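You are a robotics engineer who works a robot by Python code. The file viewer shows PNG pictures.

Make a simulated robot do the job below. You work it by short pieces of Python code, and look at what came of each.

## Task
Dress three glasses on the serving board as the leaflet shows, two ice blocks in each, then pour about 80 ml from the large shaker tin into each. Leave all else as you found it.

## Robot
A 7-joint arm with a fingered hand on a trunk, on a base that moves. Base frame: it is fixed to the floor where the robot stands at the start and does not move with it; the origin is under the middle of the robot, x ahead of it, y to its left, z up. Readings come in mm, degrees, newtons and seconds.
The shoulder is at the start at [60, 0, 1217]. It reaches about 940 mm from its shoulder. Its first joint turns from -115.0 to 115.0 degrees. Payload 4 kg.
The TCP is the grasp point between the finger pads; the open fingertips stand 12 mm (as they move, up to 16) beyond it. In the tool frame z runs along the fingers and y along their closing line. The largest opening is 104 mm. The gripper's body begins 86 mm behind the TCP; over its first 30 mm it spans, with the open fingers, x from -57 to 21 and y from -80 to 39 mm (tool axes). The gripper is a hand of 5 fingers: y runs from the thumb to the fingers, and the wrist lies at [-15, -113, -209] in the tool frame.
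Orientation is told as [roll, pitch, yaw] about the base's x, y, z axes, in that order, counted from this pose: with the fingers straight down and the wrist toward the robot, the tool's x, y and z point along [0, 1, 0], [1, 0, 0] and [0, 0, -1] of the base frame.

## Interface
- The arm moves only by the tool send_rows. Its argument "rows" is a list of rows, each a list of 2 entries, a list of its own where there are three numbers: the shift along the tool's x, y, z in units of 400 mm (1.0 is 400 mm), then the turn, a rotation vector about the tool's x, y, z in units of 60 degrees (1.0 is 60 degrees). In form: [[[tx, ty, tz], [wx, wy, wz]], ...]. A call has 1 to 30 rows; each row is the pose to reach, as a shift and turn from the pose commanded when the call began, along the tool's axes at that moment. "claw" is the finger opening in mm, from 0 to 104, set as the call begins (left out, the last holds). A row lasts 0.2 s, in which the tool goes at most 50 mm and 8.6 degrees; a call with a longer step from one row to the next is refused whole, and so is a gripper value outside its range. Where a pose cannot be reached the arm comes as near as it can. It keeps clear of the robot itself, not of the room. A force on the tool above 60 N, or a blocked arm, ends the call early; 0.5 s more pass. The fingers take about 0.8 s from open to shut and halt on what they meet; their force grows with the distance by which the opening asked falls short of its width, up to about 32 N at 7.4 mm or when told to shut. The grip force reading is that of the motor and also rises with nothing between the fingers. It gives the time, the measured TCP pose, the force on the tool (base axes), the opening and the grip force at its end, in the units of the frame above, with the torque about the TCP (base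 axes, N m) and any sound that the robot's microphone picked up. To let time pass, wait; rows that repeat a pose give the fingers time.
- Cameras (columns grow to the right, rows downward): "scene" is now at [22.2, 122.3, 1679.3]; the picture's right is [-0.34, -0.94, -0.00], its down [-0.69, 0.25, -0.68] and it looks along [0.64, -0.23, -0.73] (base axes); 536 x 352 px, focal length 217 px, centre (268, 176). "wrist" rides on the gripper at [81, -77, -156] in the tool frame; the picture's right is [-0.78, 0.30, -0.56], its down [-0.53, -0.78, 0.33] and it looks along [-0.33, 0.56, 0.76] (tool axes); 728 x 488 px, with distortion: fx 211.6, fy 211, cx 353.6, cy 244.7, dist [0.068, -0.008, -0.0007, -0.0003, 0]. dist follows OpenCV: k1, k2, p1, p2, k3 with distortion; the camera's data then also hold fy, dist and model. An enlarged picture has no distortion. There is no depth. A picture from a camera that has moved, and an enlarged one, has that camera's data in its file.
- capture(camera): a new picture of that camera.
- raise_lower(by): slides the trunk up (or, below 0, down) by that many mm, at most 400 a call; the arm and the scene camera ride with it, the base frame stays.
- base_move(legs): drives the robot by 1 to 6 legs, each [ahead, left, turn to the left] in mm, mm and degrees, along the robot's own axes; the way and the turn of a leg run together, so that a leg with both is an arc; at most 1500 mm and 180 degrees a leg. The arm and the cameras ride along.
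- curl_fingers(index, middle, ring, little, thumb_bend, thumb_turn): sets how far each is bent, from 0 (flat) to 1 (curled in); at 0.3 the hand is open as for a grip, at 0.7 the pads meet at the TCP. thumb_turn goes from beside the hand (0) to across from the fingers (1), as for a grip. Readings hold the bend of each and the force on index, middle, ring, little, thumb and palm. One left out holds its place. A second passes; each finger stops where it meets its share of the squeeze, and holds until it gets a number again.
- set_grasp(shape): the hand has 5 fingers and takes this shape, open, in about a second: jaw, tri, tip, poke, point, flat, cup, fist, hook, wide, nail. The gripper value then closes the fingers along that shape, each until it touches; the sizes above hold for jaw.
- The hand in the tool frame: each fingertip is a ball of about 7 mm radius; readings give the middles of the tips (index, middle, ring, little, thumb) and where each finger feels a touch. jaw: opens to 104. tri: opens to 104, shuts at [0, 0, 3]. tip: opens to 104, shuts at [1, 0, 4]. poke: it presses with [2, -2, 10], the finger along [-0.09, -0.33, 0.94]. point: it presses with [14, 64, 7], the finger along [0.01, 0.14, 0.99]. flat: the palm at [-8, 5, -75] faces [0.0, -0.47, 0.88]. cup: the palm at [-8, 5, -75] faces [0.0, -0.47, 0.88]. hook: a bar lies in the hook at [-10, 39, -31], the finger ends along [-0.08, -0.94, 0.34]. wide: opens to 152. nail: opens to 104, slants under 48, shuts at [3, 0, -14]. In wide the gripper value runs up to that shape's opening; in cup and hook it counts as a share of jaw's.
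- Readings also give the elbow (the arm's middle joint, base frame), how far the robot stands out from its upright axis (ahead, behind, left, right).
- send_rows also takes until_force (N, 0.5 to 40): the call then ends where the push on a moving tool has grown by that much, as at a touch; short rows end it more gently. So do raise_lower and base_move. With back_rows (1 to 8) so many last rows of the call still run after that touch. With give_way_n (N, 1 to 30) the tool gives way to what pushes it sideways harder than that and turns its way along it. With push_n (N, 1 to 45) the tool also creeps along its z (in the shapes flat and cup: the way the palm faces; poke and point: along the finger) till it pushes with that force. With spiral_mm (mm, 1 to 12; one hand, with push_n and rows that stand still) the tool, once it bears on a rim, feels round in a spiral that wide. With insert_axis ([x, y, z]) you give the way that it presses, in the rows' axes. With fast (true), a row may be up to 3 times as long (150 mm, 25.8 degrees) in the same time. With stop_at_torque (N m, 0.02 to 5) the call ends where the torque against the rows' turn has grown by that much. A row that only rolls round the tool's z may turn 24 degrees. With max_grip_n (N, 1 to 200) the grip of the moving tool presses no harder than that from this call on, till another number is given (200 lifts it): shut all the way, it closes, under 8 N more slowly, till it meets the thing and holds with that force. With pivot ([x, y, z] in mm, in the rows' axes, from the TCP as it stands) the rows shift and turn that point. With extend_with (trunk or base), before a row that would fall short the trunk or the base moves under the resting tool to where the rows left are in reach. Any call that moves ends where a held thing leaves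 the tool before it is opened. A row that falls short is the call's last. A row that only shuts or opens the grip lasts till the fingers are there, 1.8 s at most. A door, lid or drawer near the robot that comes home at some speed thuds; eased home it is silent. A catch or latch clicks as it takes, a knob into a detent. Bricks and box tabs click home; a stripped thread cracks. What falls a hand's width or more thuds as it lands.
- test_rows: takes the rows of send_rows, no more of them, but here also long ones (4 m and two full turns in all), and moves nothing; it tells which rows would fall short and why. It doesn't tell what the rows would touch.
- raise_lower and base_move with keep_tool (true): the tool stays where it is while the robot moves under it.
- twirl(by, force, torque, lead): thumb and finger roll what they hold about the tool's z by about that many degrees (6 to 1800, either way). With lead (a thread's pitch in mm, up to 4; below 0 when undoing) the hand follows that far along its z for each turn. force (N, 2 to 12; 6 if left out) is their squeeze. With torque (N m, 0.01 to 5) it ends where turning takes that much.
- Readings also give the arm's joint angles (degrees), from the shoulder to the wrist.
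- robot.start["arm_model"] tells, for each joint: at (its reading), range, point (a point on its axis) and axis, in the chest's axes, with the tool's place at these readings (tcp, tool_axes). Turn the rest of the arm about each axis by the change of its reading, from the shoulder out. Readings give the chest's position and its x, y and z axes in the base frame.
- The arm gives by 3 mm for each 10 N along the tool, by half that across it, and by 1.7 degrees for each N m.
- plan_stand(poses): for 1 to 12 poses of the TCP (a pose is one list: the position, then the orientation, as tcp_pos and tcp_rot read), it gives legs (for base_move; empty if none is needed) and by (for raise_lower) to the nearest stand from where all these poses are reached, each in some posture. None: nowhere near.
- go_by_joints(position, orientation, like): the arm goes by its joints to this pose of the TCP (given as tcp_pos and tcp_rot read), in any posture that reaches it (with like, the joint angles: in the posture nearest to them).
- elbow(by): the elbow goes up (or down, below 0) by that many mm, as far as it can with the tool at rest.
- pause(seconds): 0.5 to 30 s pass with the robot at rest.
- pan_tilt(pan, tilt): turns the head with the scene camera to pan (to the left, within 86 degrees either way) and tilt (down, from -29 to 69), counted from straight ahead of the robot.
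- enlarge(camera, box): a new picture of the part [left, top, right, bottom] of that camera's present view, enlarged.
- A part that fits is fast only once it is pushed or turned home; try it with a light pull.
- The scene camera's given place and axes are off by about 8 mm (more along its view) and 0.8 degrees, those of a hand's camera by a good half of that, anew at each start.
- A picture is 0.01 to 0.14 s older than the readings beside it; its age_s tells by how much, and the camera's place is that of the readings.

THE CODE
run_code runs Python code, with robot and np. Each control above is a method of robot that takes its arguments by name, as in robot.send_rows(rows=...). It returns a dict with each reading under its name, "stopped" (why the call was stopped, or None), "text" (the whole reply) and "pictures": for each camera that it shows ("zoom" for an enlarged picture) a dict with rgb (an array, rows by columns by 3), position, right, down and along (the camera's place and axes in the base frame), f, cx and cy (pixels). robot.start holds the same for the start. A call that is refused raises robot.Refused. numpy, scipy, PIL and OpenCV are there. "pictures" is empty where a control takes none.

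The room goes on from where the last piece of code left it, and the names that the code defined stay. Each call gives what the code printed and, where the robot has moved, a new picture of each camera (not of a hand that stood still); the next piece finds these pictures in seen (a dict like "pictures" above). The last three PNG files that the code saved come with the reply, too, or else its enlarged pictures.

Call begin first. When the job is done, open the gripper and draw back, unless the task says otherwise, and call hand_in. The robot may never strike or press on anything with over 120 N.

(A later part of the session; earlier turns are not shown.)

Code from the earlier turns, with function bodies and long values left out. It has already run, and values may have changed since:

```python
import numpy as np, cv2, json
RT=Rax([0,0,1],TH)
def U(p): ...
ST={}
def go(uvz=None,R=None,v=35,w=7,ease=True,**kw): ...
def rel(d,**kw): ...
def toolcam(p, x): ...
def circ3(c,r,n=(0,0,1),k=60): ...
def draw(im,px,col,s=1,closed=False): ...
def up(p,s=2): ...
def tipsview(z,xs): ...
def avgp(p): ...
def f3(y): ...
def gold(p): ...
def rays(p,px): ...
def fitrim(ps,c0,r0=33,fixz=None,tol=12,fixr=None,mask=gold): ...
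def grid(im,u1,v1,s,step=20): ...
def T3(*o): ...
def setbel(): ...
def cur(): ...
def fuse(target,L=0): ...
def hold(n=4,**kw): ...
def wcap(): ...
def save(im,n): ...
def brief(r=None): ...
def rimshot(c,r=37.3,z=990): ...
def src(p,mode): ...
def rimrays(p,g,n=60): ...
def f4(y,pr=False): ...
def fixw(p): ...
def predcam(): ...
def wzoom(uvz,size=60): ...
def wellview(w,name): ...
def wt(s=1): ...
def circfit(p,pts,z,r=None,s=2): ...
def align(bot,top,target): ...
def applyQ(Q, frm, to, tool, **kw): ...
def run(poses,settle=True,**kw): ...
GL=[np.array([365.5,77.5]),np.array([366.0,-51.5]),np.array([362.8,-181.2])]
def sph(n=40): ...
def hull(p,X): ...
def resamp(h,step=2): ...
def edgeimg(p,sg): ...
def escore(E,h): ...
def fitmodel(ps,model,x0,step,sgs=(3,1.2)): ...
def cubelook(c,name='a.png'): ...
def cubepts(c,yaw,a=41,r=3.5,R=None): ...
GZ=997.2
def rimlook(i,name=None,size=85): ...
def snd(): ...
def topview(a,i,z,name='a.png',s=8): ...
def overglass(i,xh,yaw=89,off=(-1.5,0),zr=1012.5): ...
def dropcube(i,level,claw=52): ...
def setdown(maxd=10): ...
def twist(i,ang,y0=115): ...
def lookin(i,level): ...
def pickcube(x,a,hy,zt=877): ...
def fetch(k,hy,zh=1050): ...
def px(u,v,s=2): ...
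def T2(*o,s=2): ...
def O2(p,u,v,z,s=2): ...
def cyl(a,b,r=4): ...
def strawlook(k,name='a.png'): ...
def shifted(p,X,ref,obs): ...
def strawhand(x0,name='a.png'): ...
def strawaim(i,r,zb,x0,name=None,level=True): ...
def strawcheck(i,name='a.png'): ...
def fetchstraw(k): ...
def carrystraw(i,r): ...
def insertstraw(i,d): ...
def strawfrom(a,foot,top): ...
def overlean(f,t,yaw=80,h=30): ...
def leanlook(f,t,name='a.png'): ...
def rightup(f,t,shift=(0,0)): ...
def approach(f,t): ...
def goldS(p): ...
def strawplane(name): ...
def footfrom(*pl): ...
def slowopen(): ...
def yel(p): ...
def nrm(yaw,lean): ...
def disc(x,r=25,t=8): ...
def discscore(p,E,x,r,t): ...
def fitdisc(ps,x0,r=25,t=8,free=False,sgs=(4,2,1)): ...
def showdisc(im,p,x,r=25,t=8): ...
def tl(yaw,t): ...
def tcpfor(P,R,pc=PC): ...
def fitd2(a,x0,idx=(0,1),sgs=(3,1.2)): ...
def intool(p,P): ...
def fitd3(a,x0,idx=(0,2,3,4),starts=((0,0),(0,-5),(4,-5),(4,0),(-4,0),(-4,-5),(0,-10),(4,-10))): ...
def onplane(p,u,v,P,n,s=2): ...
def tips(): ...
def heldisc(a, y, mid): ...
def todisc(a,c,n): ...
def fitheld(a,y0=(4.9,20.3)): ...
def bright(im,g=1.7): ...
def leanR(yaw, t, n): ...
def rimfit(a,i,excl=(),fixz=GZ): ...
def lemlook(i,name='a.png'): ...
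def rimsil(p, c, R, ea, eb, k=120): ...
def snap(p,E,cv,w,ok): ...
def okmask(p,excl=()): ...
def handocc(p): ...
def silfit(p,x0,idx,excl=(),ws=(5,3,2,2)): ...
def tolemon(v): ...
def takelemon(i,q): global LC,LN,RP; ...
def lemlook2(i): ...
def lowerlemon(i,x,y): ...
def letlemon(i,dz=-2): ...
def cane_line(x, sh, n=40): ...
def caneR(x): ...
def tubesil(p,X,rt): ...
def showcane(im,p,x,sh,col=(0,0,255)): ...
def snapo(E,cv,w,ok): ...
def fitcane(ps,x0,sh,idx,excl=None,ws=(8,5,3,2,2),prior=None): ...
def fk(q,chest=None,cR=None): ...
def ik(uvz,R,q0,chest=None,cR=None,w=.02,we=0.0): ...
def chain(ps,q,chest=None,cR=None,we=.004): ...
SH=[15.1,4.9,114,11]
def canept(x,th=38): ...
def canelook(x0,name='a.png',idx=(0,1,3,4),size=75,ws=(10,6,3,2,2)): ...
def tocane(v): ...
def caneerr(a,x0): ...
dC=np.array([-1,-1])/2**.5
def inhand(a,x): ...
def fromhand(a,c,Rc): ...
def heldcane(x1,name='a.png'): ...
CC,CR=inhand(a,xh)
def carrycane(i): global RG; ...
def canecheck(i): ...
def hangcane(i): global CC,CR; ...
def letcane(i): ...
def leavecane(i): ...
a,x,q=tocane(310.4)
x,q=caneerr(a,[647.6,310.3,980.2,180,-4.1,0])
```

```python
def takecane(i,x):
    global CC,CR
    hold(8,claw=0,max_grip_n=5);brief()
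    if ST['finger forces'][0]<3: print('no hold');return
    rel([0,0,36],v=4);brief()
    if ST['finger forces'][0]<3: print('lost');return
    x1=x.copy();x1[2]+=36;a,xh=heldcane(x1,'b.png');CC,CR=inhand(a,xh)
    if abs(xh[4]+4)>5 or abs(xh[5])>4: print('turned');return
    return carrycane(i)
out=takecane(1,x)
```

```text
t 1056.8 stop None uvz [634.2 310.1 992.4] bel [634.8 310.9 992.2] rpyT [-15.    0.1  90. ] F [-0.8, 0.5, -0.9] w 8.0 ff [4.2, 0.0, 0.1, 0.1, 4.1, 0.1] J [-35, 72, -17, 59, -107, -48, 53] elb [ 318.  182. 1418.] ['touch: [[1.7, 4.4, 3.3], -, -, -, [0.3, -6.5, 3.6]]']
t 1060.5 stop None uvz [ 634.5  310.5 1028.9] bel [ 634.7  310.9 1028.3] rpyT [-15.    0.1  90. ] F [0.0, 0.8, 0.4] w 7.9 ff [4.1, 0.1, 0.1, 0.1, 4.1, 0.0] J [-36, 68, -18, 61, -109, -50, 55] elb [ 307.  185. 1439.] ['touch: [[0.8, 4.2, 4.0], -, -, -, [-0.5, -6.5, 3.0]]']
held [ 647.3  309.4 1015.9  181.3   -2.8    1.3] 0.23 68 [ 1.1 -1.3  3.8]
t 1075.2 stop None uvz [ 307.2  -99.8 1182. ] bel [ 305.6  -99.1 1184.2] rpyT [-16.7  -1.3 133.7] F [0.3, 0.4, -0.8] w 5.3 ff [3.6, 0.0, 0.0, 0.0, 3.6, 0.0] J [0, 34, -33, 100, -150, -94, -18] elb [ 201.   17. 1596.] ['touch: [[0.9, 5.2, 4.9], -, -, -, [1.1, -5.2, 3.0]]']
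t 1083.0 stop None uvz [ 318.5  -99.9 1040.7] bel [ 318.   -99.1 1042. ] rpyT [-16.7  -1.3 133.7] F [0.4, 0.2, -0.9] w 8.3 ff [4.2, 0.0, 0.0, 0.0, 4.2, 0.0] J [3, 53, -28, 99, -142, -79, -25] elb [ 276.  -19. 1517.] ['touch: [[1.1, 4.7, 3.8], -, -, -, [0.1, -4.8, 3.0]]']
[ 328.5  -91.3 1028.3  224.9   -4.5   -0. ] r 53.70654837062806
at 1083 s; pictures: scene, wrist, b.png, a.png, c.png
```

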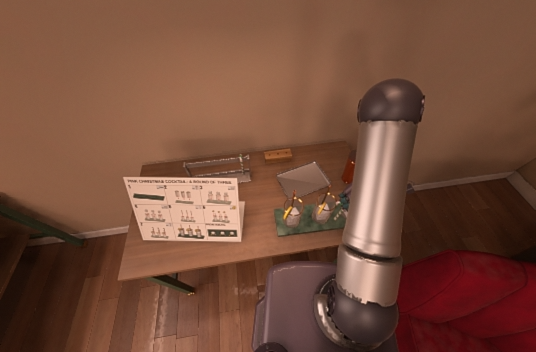

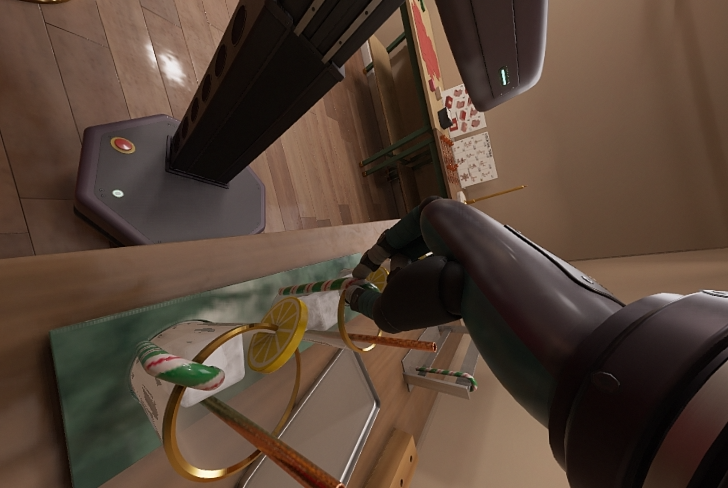

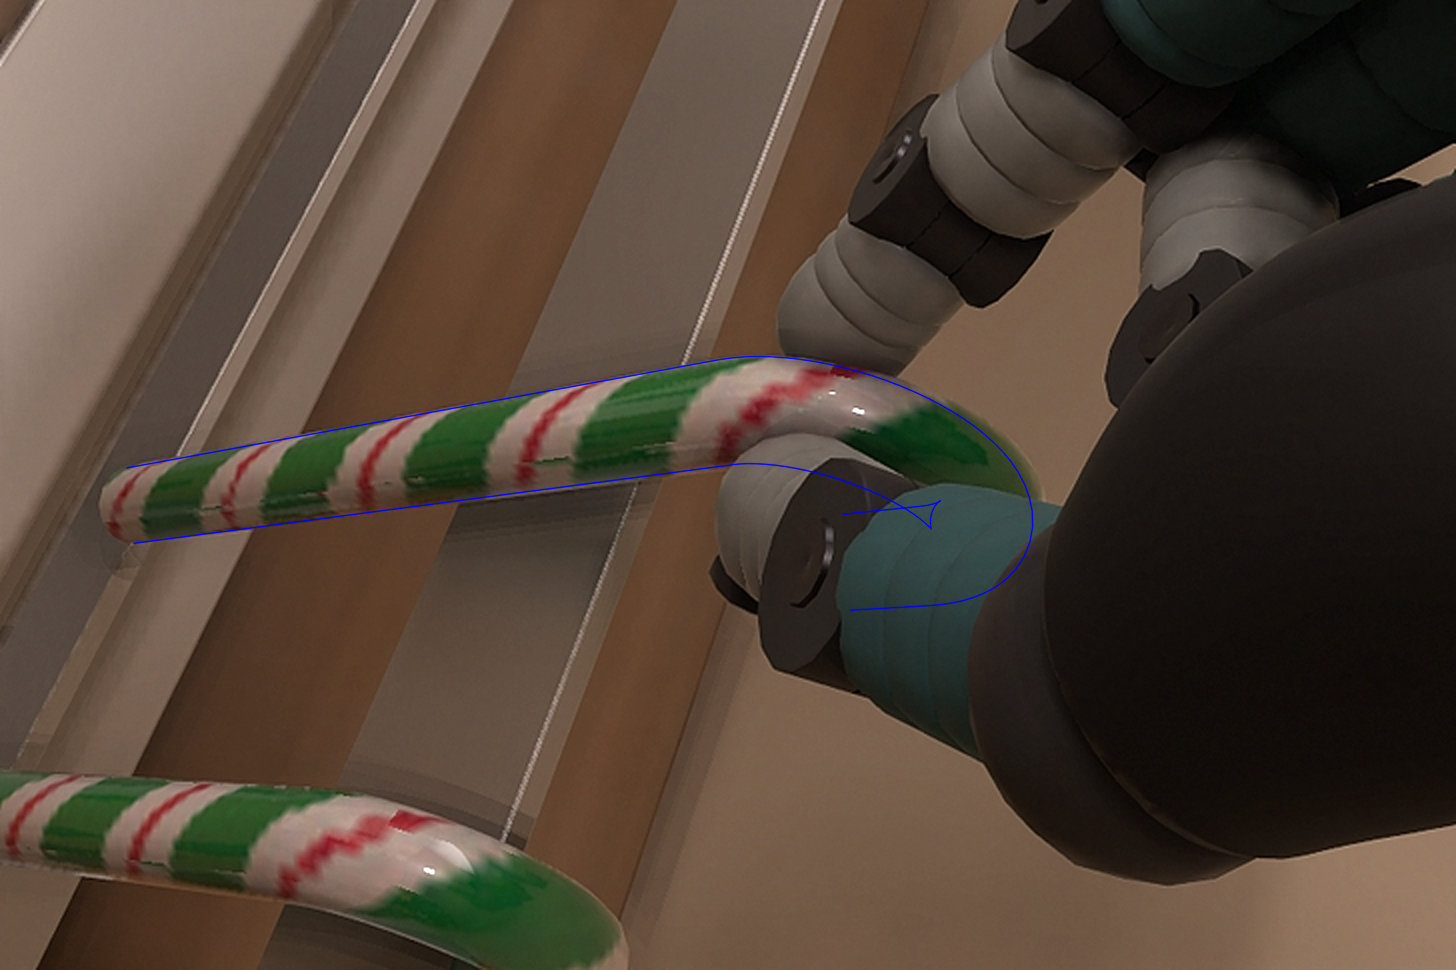

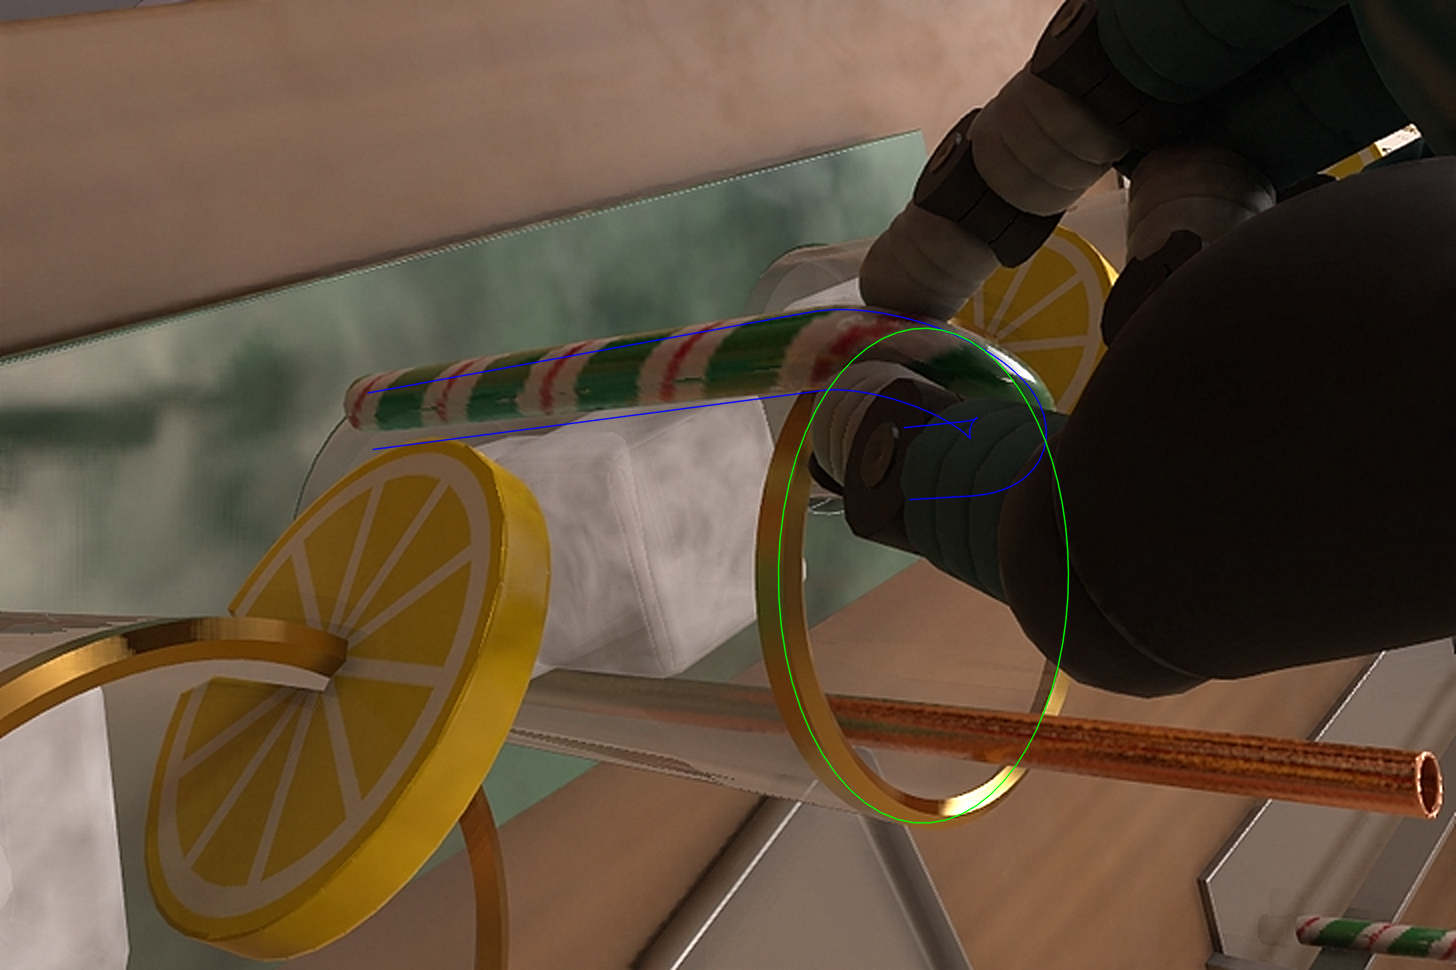

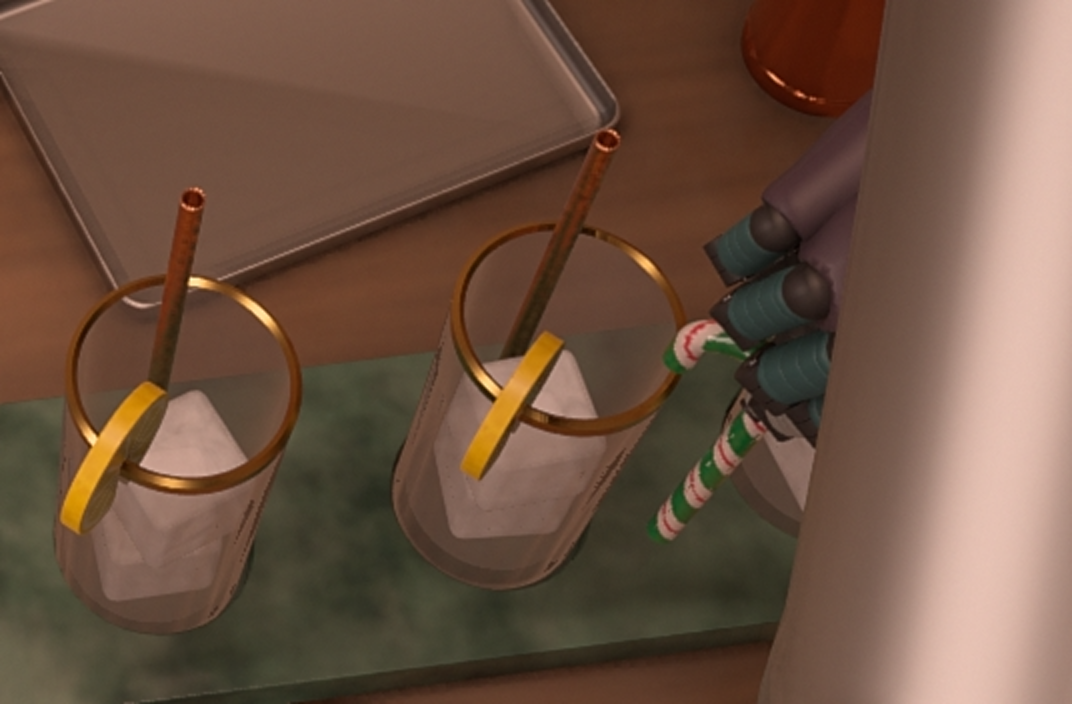

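```python
def hangcane2(i):
    R=RT@caneR([0,0,0,225,-3,0])@CR.T
    P=np.r_[GL[i]+38.3*dC,1016];go(tcpfor(P,R,CC),R,v=4,w=1,until_force=2);brief()
    P[2]=995;r=go(tcpfor(P,R,CC),R,v=3,until_force=2);brief()
    if not r['stopped']: r=rel([0,0,-3.2],v=1,until_force=1.5,ease=False);brief()
    print(wt(1));return canecheck(i)
a,x=hangcane2(1)
```

```text
t 1085.1 stop None uvz [ 328.6  -87.9 1027.4] bel [ 329.1  -87.6 1028.4] rpyT [-15.5  -1.3 134. ] F [-0.3, 0.0, -0.4] w 8.3 ff [4.1, 0.1, 0.0, 0.0, 4.3, 0.1] J [1, 54, -27, 98, -141, -78, -23] elb [ 286.  -10. 1511.] ['touch: [[1.0, 4.6, 3.8], -, -, -, [0.5, -4.6, 2.5]]']
t 1087.7 stop None uvz [ 329.5  -86.3 1006.7] bel [ 329.2  -87.3 1007.5] rpyT [-15.5  -1.3 134. ] F [0.6, 0.5, -0.3] w 8.3 ff [4.2, 0.0, 0.0, 0.0, 4.2, 0.0] J [2, 57, -26, 97, -140, -76, -24] elb [ 292.  -19. 1497.] ['touch: [[0.4, 4.8, 3.8], -, -, -, [0.3, -4.8, 2.8]]']
t 1088.9 stop None uvz [ 329.5  -86.7 1003.3] bel [ 329.3  -87.2 1004.1] rpyT [-15.5  -1.3 134. ] F [-0.4, 0.1, -0.4] w 8.3 ff [4.2, 0.0, 0.0, 0.1, 4.3, 0.0] J [2, 58, -26, 97, -140, -76, -24] elb [ 292.  -17. 1492.] ['touch: [[1.1, 4.8, 3.6], -, -, -, [-1.0, -5.0, 3.0]]']
[ 0.2  0.2 -0.4]
[339.1 -79.6 990.5 225.2  -3.3  -0. ] r 37.95559418800459
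at 1090 s; pictures: scene, wrist, a.png, c.png
```

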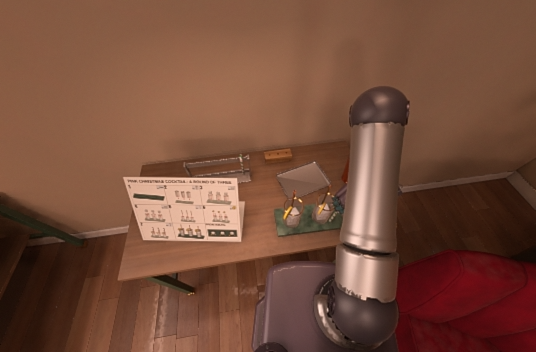

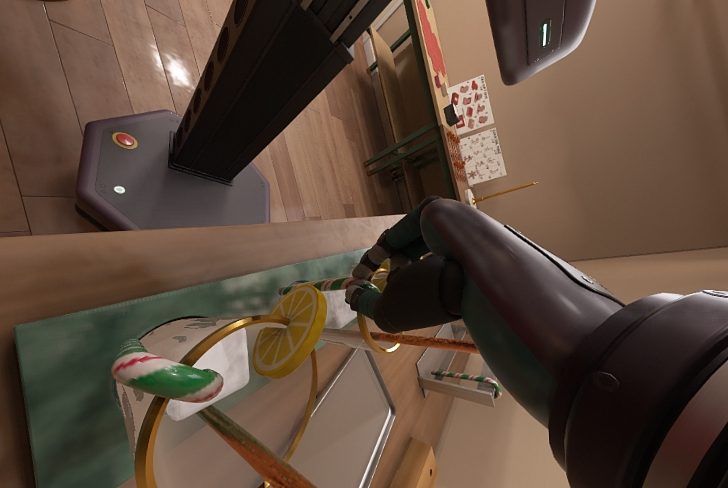

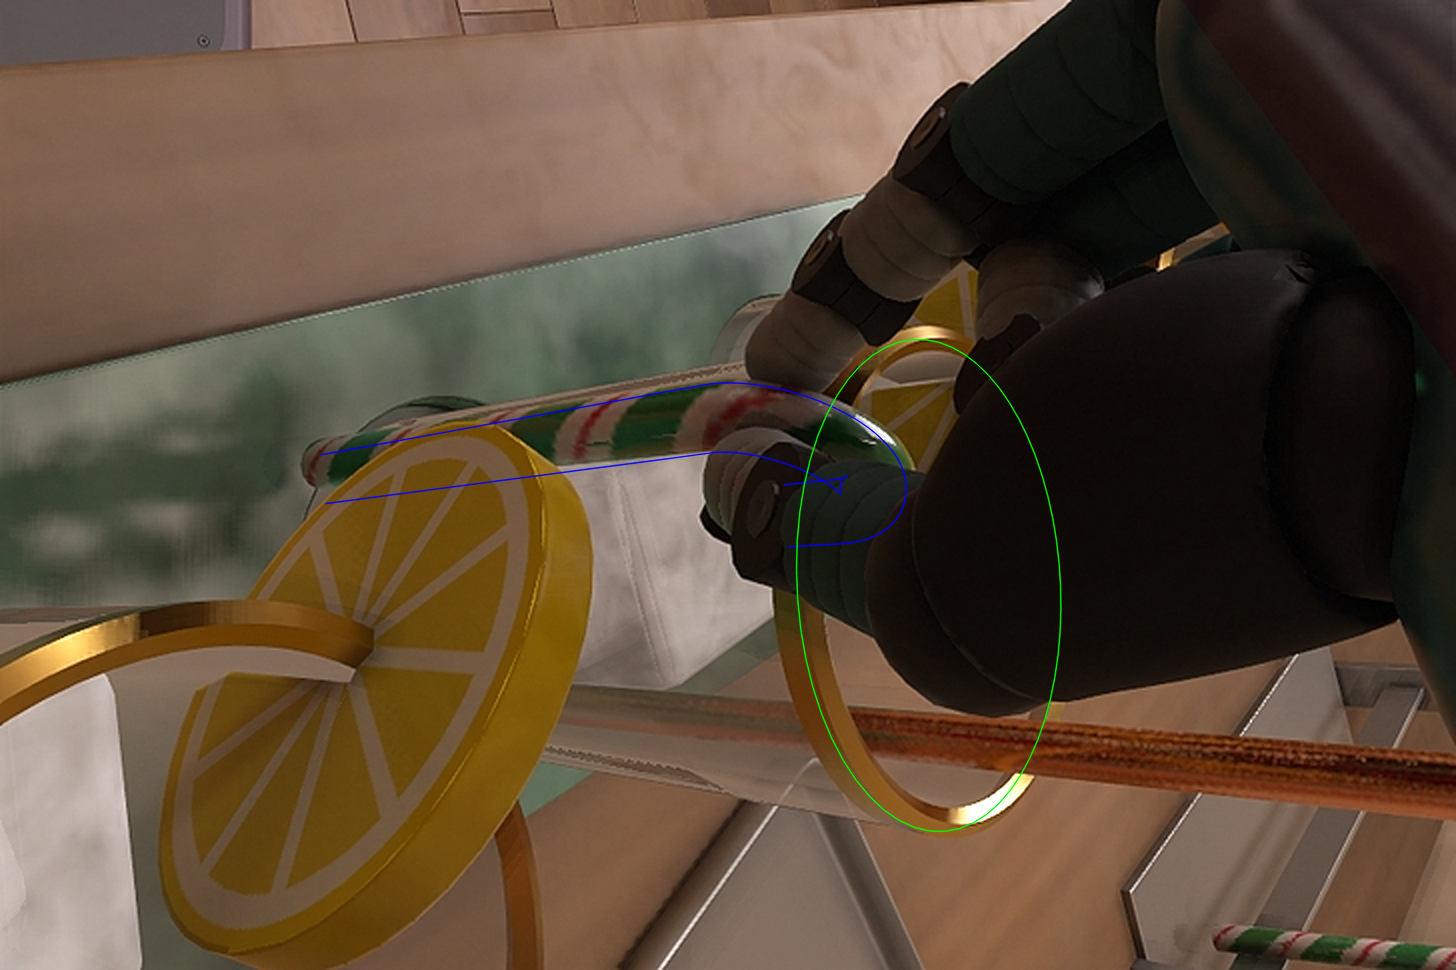

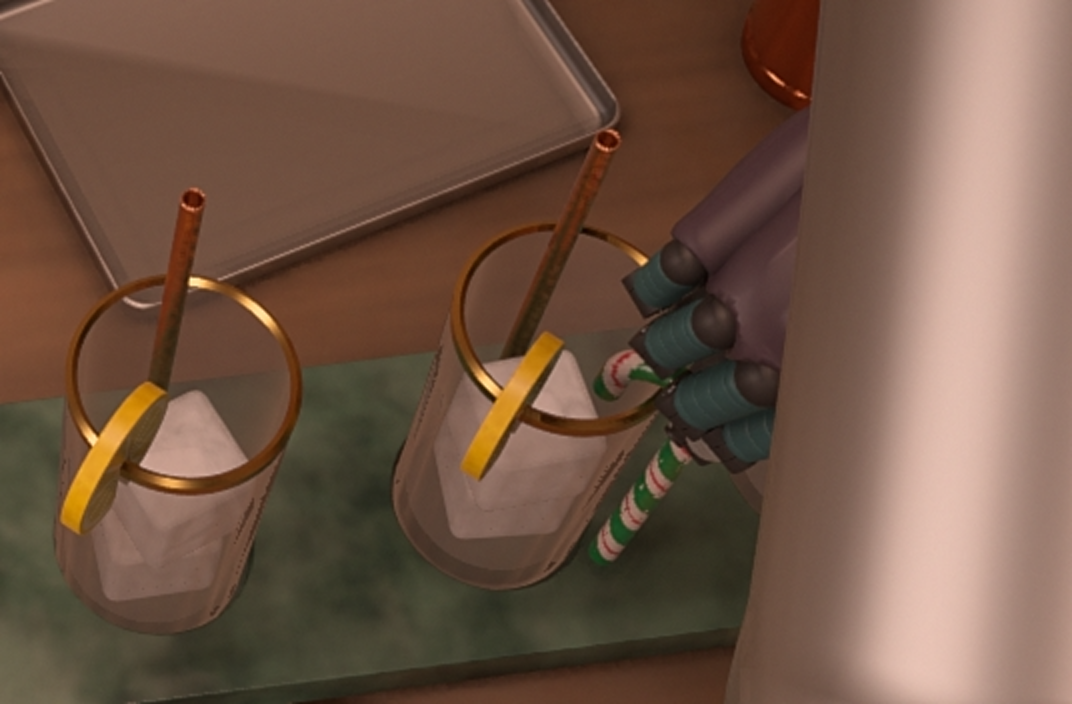

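```python
rel([0,0,-.7],v=1);a=letcane(1)
leavecane(1)
a,x,q=tocane(265.5)
x,q=caneerr(a,[647.6,265.5,980.2,180,-4.1,0])
```

```text
[1.3, 0.1, 0.1, 0.0, 1.2, 0.0] 7.1
[0.1, 0.1, 0.1, 0.1, 0.1, 0.0] 13.2
t 1097.8 stop None uvz [ 329.4  -87.6 1004.1] bel [ 329.3  -87.3 1003.5] rpyT [-15.5  -1.3 134. ] F [-0.2, 1.0, 0.4] w 27.6 ff [0.0, 0.0, 0.1, 0.1, 0.1, 0.0] J [2, 58, -26, 97, -140, -76, -24] elb [ 292.  -17. 1492.] []
hung [340.3 -77.8 991.  226.3  -3.8   0.3] 0.11224351815185851 145
t 1117.8 stop None uvz [ 635.2  268.2 1030.5] bel [ 635.1  266.1 1030.1] rpyT [-15.    0.   89.7] F [0.6, -0.5, 0.4] w 22.0 ff [0.0, 0.0, 0.0, 0.1, 0.0, 0.0] J [-33, 67, -20, 64, -106, -53, 51] elb [ 312.  170. 1443.] []
cane [647.9 265.9 980.2 179.3  -4.4   0. ] 0.24 124 pinch pt [10.8 -1.  40.1] tool [ 635.3  267.  1030.1] bel [ 635.1  266.1 1030.1]
[635.4 265.7 988.6]
t 1120.6 stop None uvz [635.4 265.8 990. ] bel [635.  266.2 991.7] rpyT [-15.1   0.   90. ] F [0.5, -0.2, 0.5] w 22.0 ff [0.0, 0.0, 0.0, 0.0, 0.0, 0.1] J [-32, 71, -19, 61, -105, -52, 48] elb [ 319.  164. 1421.] []
cane [645.8 266.5 980.2 185.5  -4.9   0. ] 0.25 88 pinch pt [2.6 0.2 1.6] tool [635.3 265.1 990.6] bel [635.  266.2 991.7]
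cane [647.  265.8 980.2 180.   -4.1   0. ] 0.33 86 pinch pt [1.4 0.7 1.7] tips mid [ 1.1 -0.4  3. ] radial err 1.93
at 1121 s; pictures: scene, wrist, c.png, b.png, a.png
```

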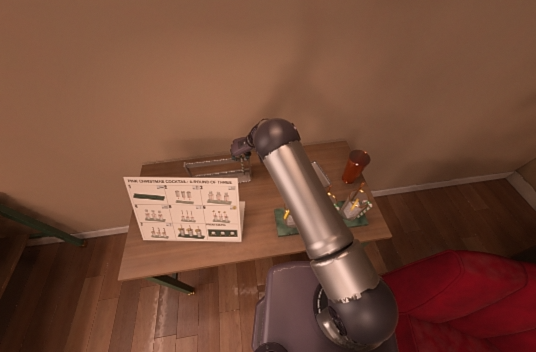

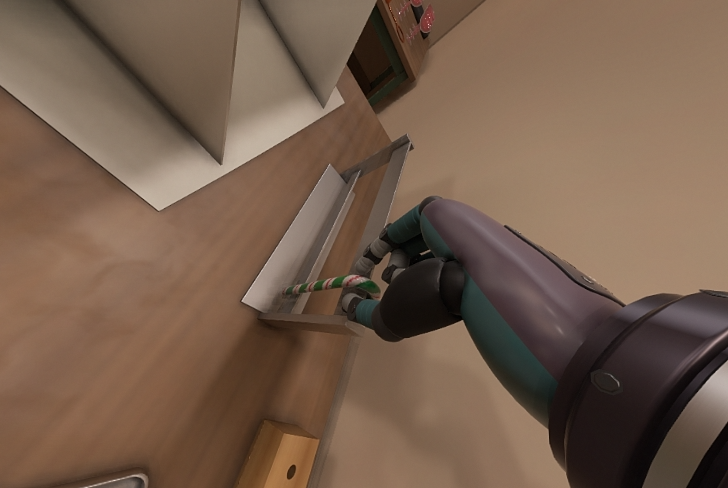

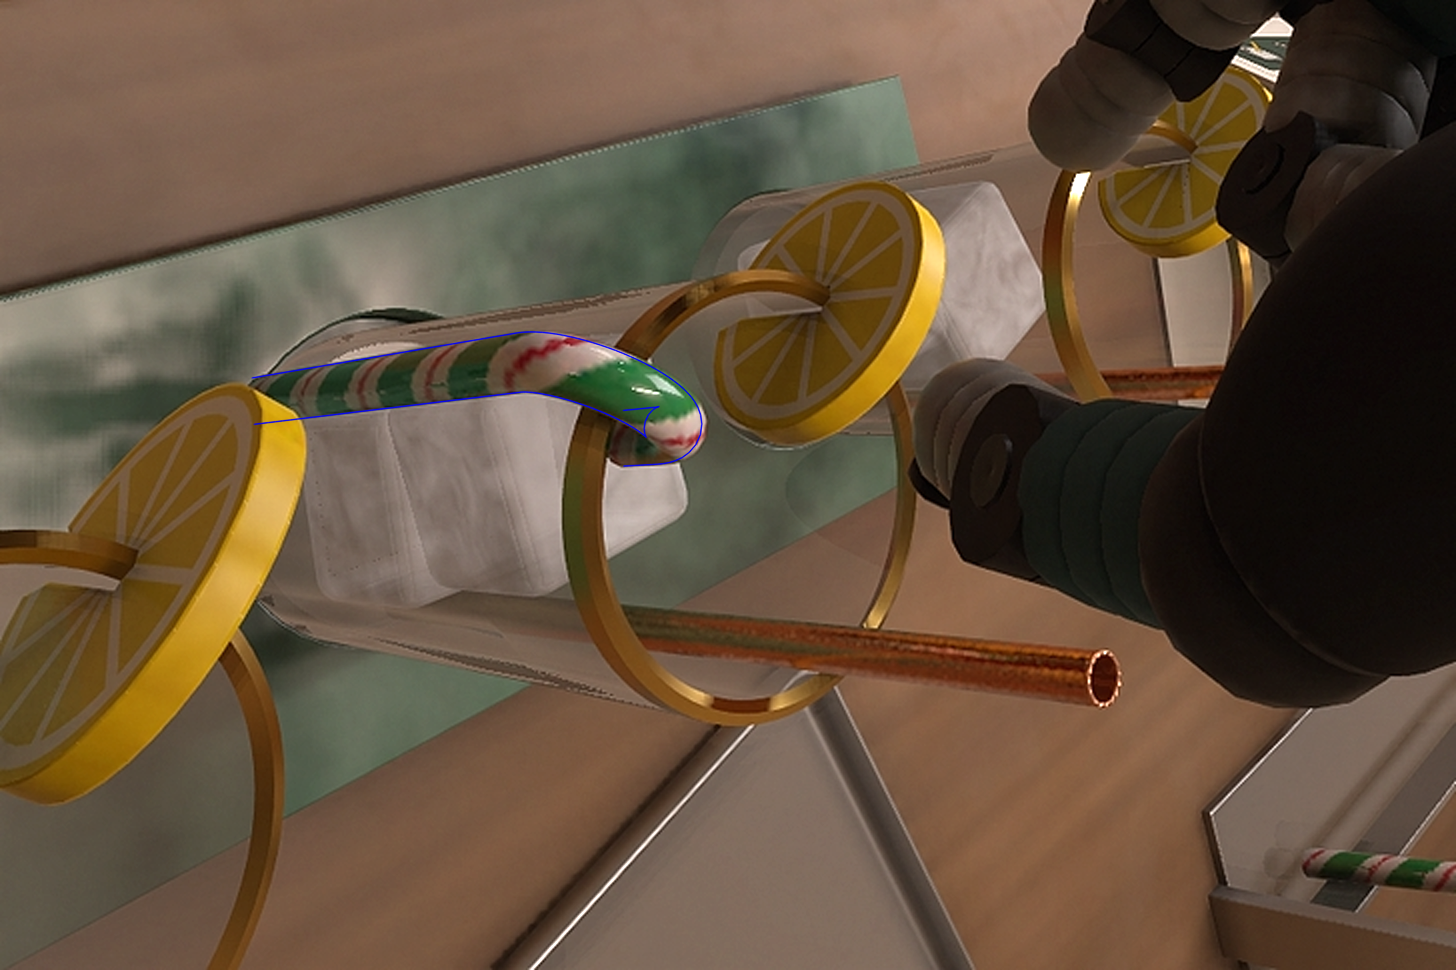

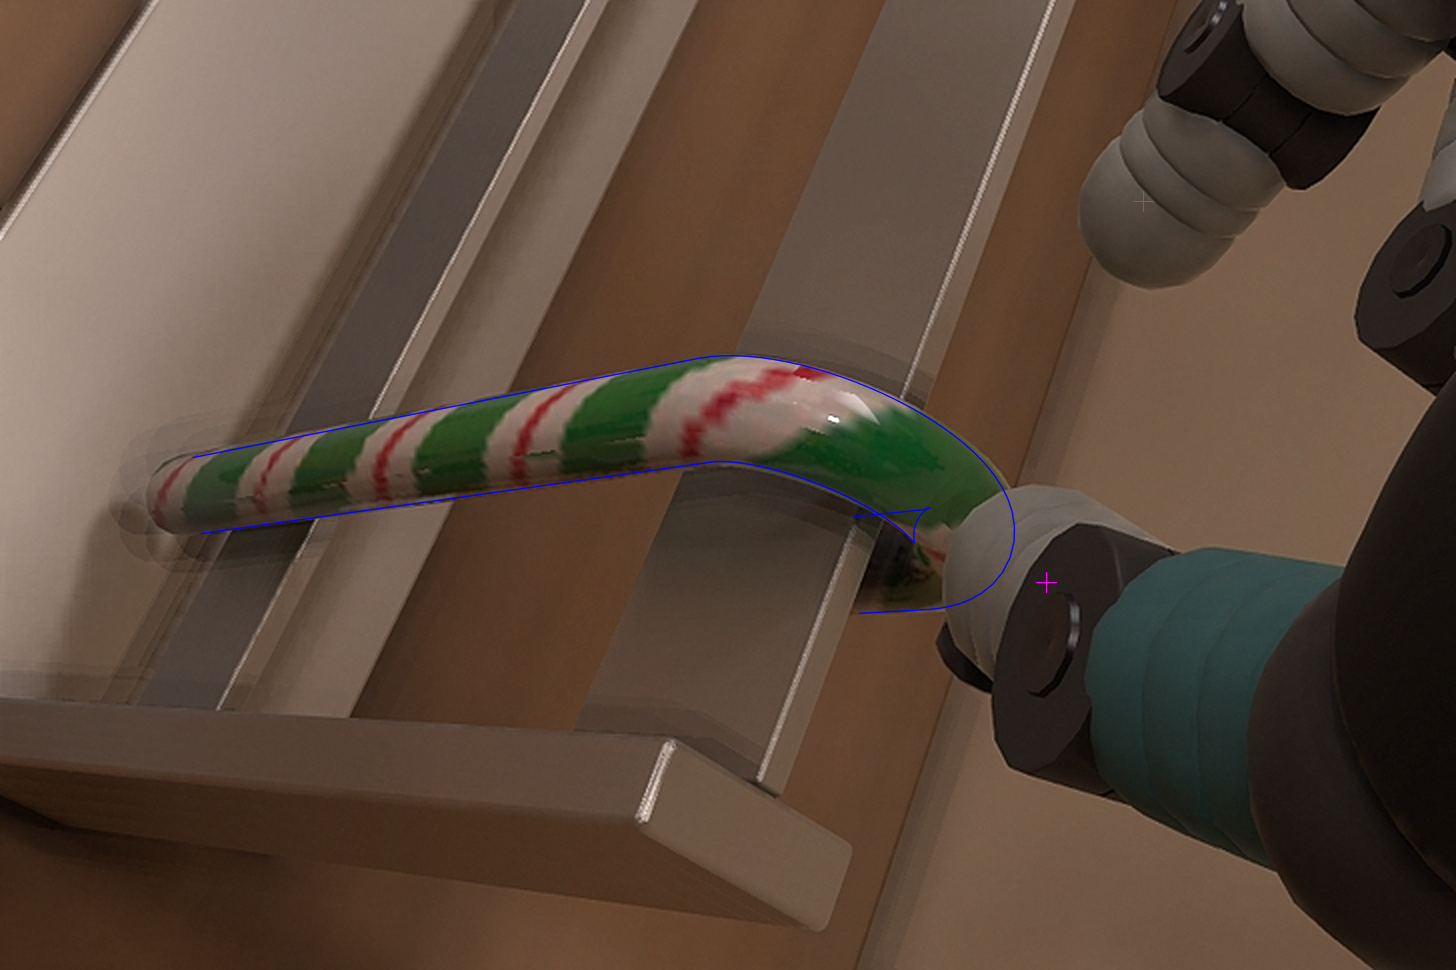

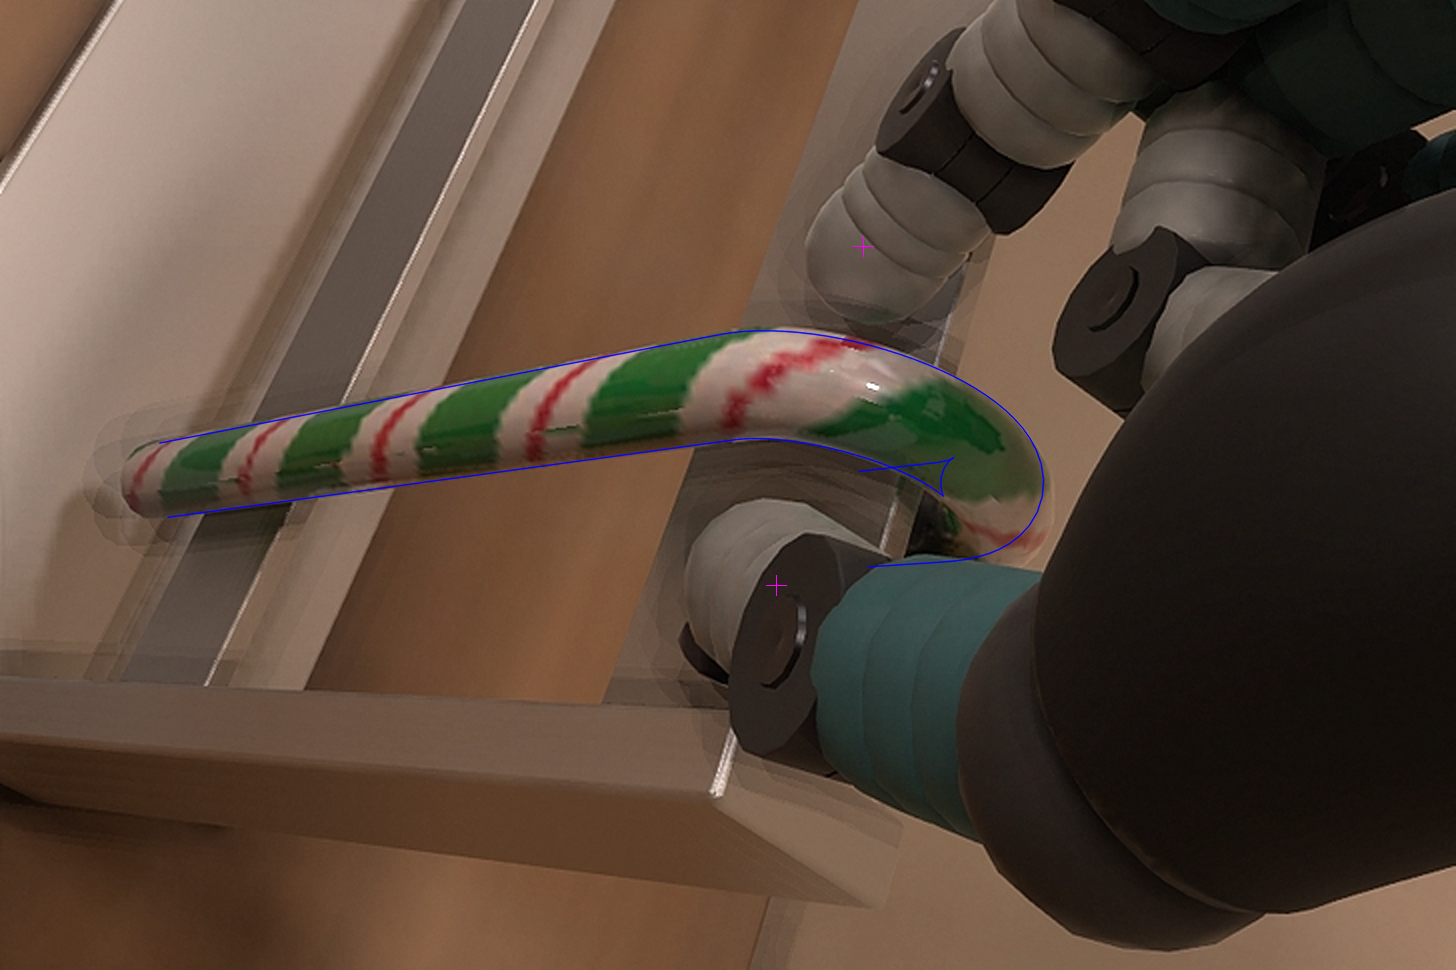

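```python
rel([-.4,1.7,.7],v=2);brief()
a=wzoom([647.6,265.5,965],75);x,q=caneerr(a,[647.6,265.5,980.2,180,-4.1,0])
if abs(q[1]+.6)<1.5 and abs(q[0]-.5)<1.6 and abs(q[2]-3.5)<1.6: out=takecane(0,x)
```

```text
t 1121.0 stop None uvz [634.4 266.4 992.1] bel [634.6 267.6 992.3] rpyT [-15.1   0.   90. ] F [0.0, 1.0, 0.0] w 22.0 ff [0.1, 0.0, 0.0, 0.0, 0.0, 0.1] J [-32, 71, -19, 62, -105, -52, 48] elb [ 321.  170. 1419.] []
cane [647.  266.3 980.2 180.   -4.1   0. ] 0.29 90 pinch pt [ 1.1 -0.1  3. ] tips mid [ 1.1 -0.4  3. ] radial err 0.8
t 1123.6 stop None uvz [634.4 266.4 992.1] bel [634.6 267.6 992.3] rpyT [-15.1   0.   90. ] F [-0.5, 0.0, -0.2] w 9.1 ff [3.8, 0.0, 0.0, 0.0, 3.7, 0.0] J [-32, 71, -19, 62, -105, -52, 48] elb [ 321.  170. 1419.] ['touch: [[0.9, 4.4, 2.8], -, -, -, [1.1, -4.7, 2.1]]']
t 1127.3 stop None uvz [ 634.4  266.2 1028.3] bel [ 634.5  267.3 1028.3] rpyT [-15.1   0.   90. ] F [-0.4, -0.5, 0.4] w 9.1 ff [3.7, 0.1, 0.0, 0.0, 3.9, 0.0] J [-33, 67, -20, 63, -107, -53, 51] elb [ 313.  167. 1445.] ['touch: [[0.6, 4.3, 2.7], -, -, -, [0.3, -4.9, 1.8]]']
held [ 646.7  266.2 1015.8  182.6   -2.1    2.3] 0.19 72 [ 1.4 -0.4  3.3]
t 1140.3 stop None uvz [ 304.5   34.1 1183.7] bel [ 304.9   33.7 1184.7] rpyT [-17.4  -2.2 132.2] F [0.6, 0.5, 0.2] w 9.1 ff [3.8, 0.0, 0.1, 0.0, 3.8, 0.0] J [-17, 24, -32, 114, -143, -85, -5] elb [ 152.   65. 1626.] ['touch: [[1.0, 4.0, 3.2], -, -, -, [1.1, -6.1, 1.7]]']
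t 1147.9 stop None uvz [ 318.2   33.  1042.3] bel [ 318.1   33.5 1042. ] rpyT [-17.2  -2.4 132.7] F [0.1, 0.0, -0.2] w 9.1 ff [3.8, 0.0, 0.0, 0.0, 3.6, 0.0] J [-11, 47, -25, 112, -132, -72, -19] elb [ 261.   52. 1547.] ['touch: [[1.3, 4.4, 3.1], -, -, -, [1.0, -5.9, 2.3]]']
[ 327.5   41.1 1030.4  225.2   -4.4    0.1] r 54.29056639690212
at 1148 s; pictures: scene, wrist, b.png, a.png, c.png
```

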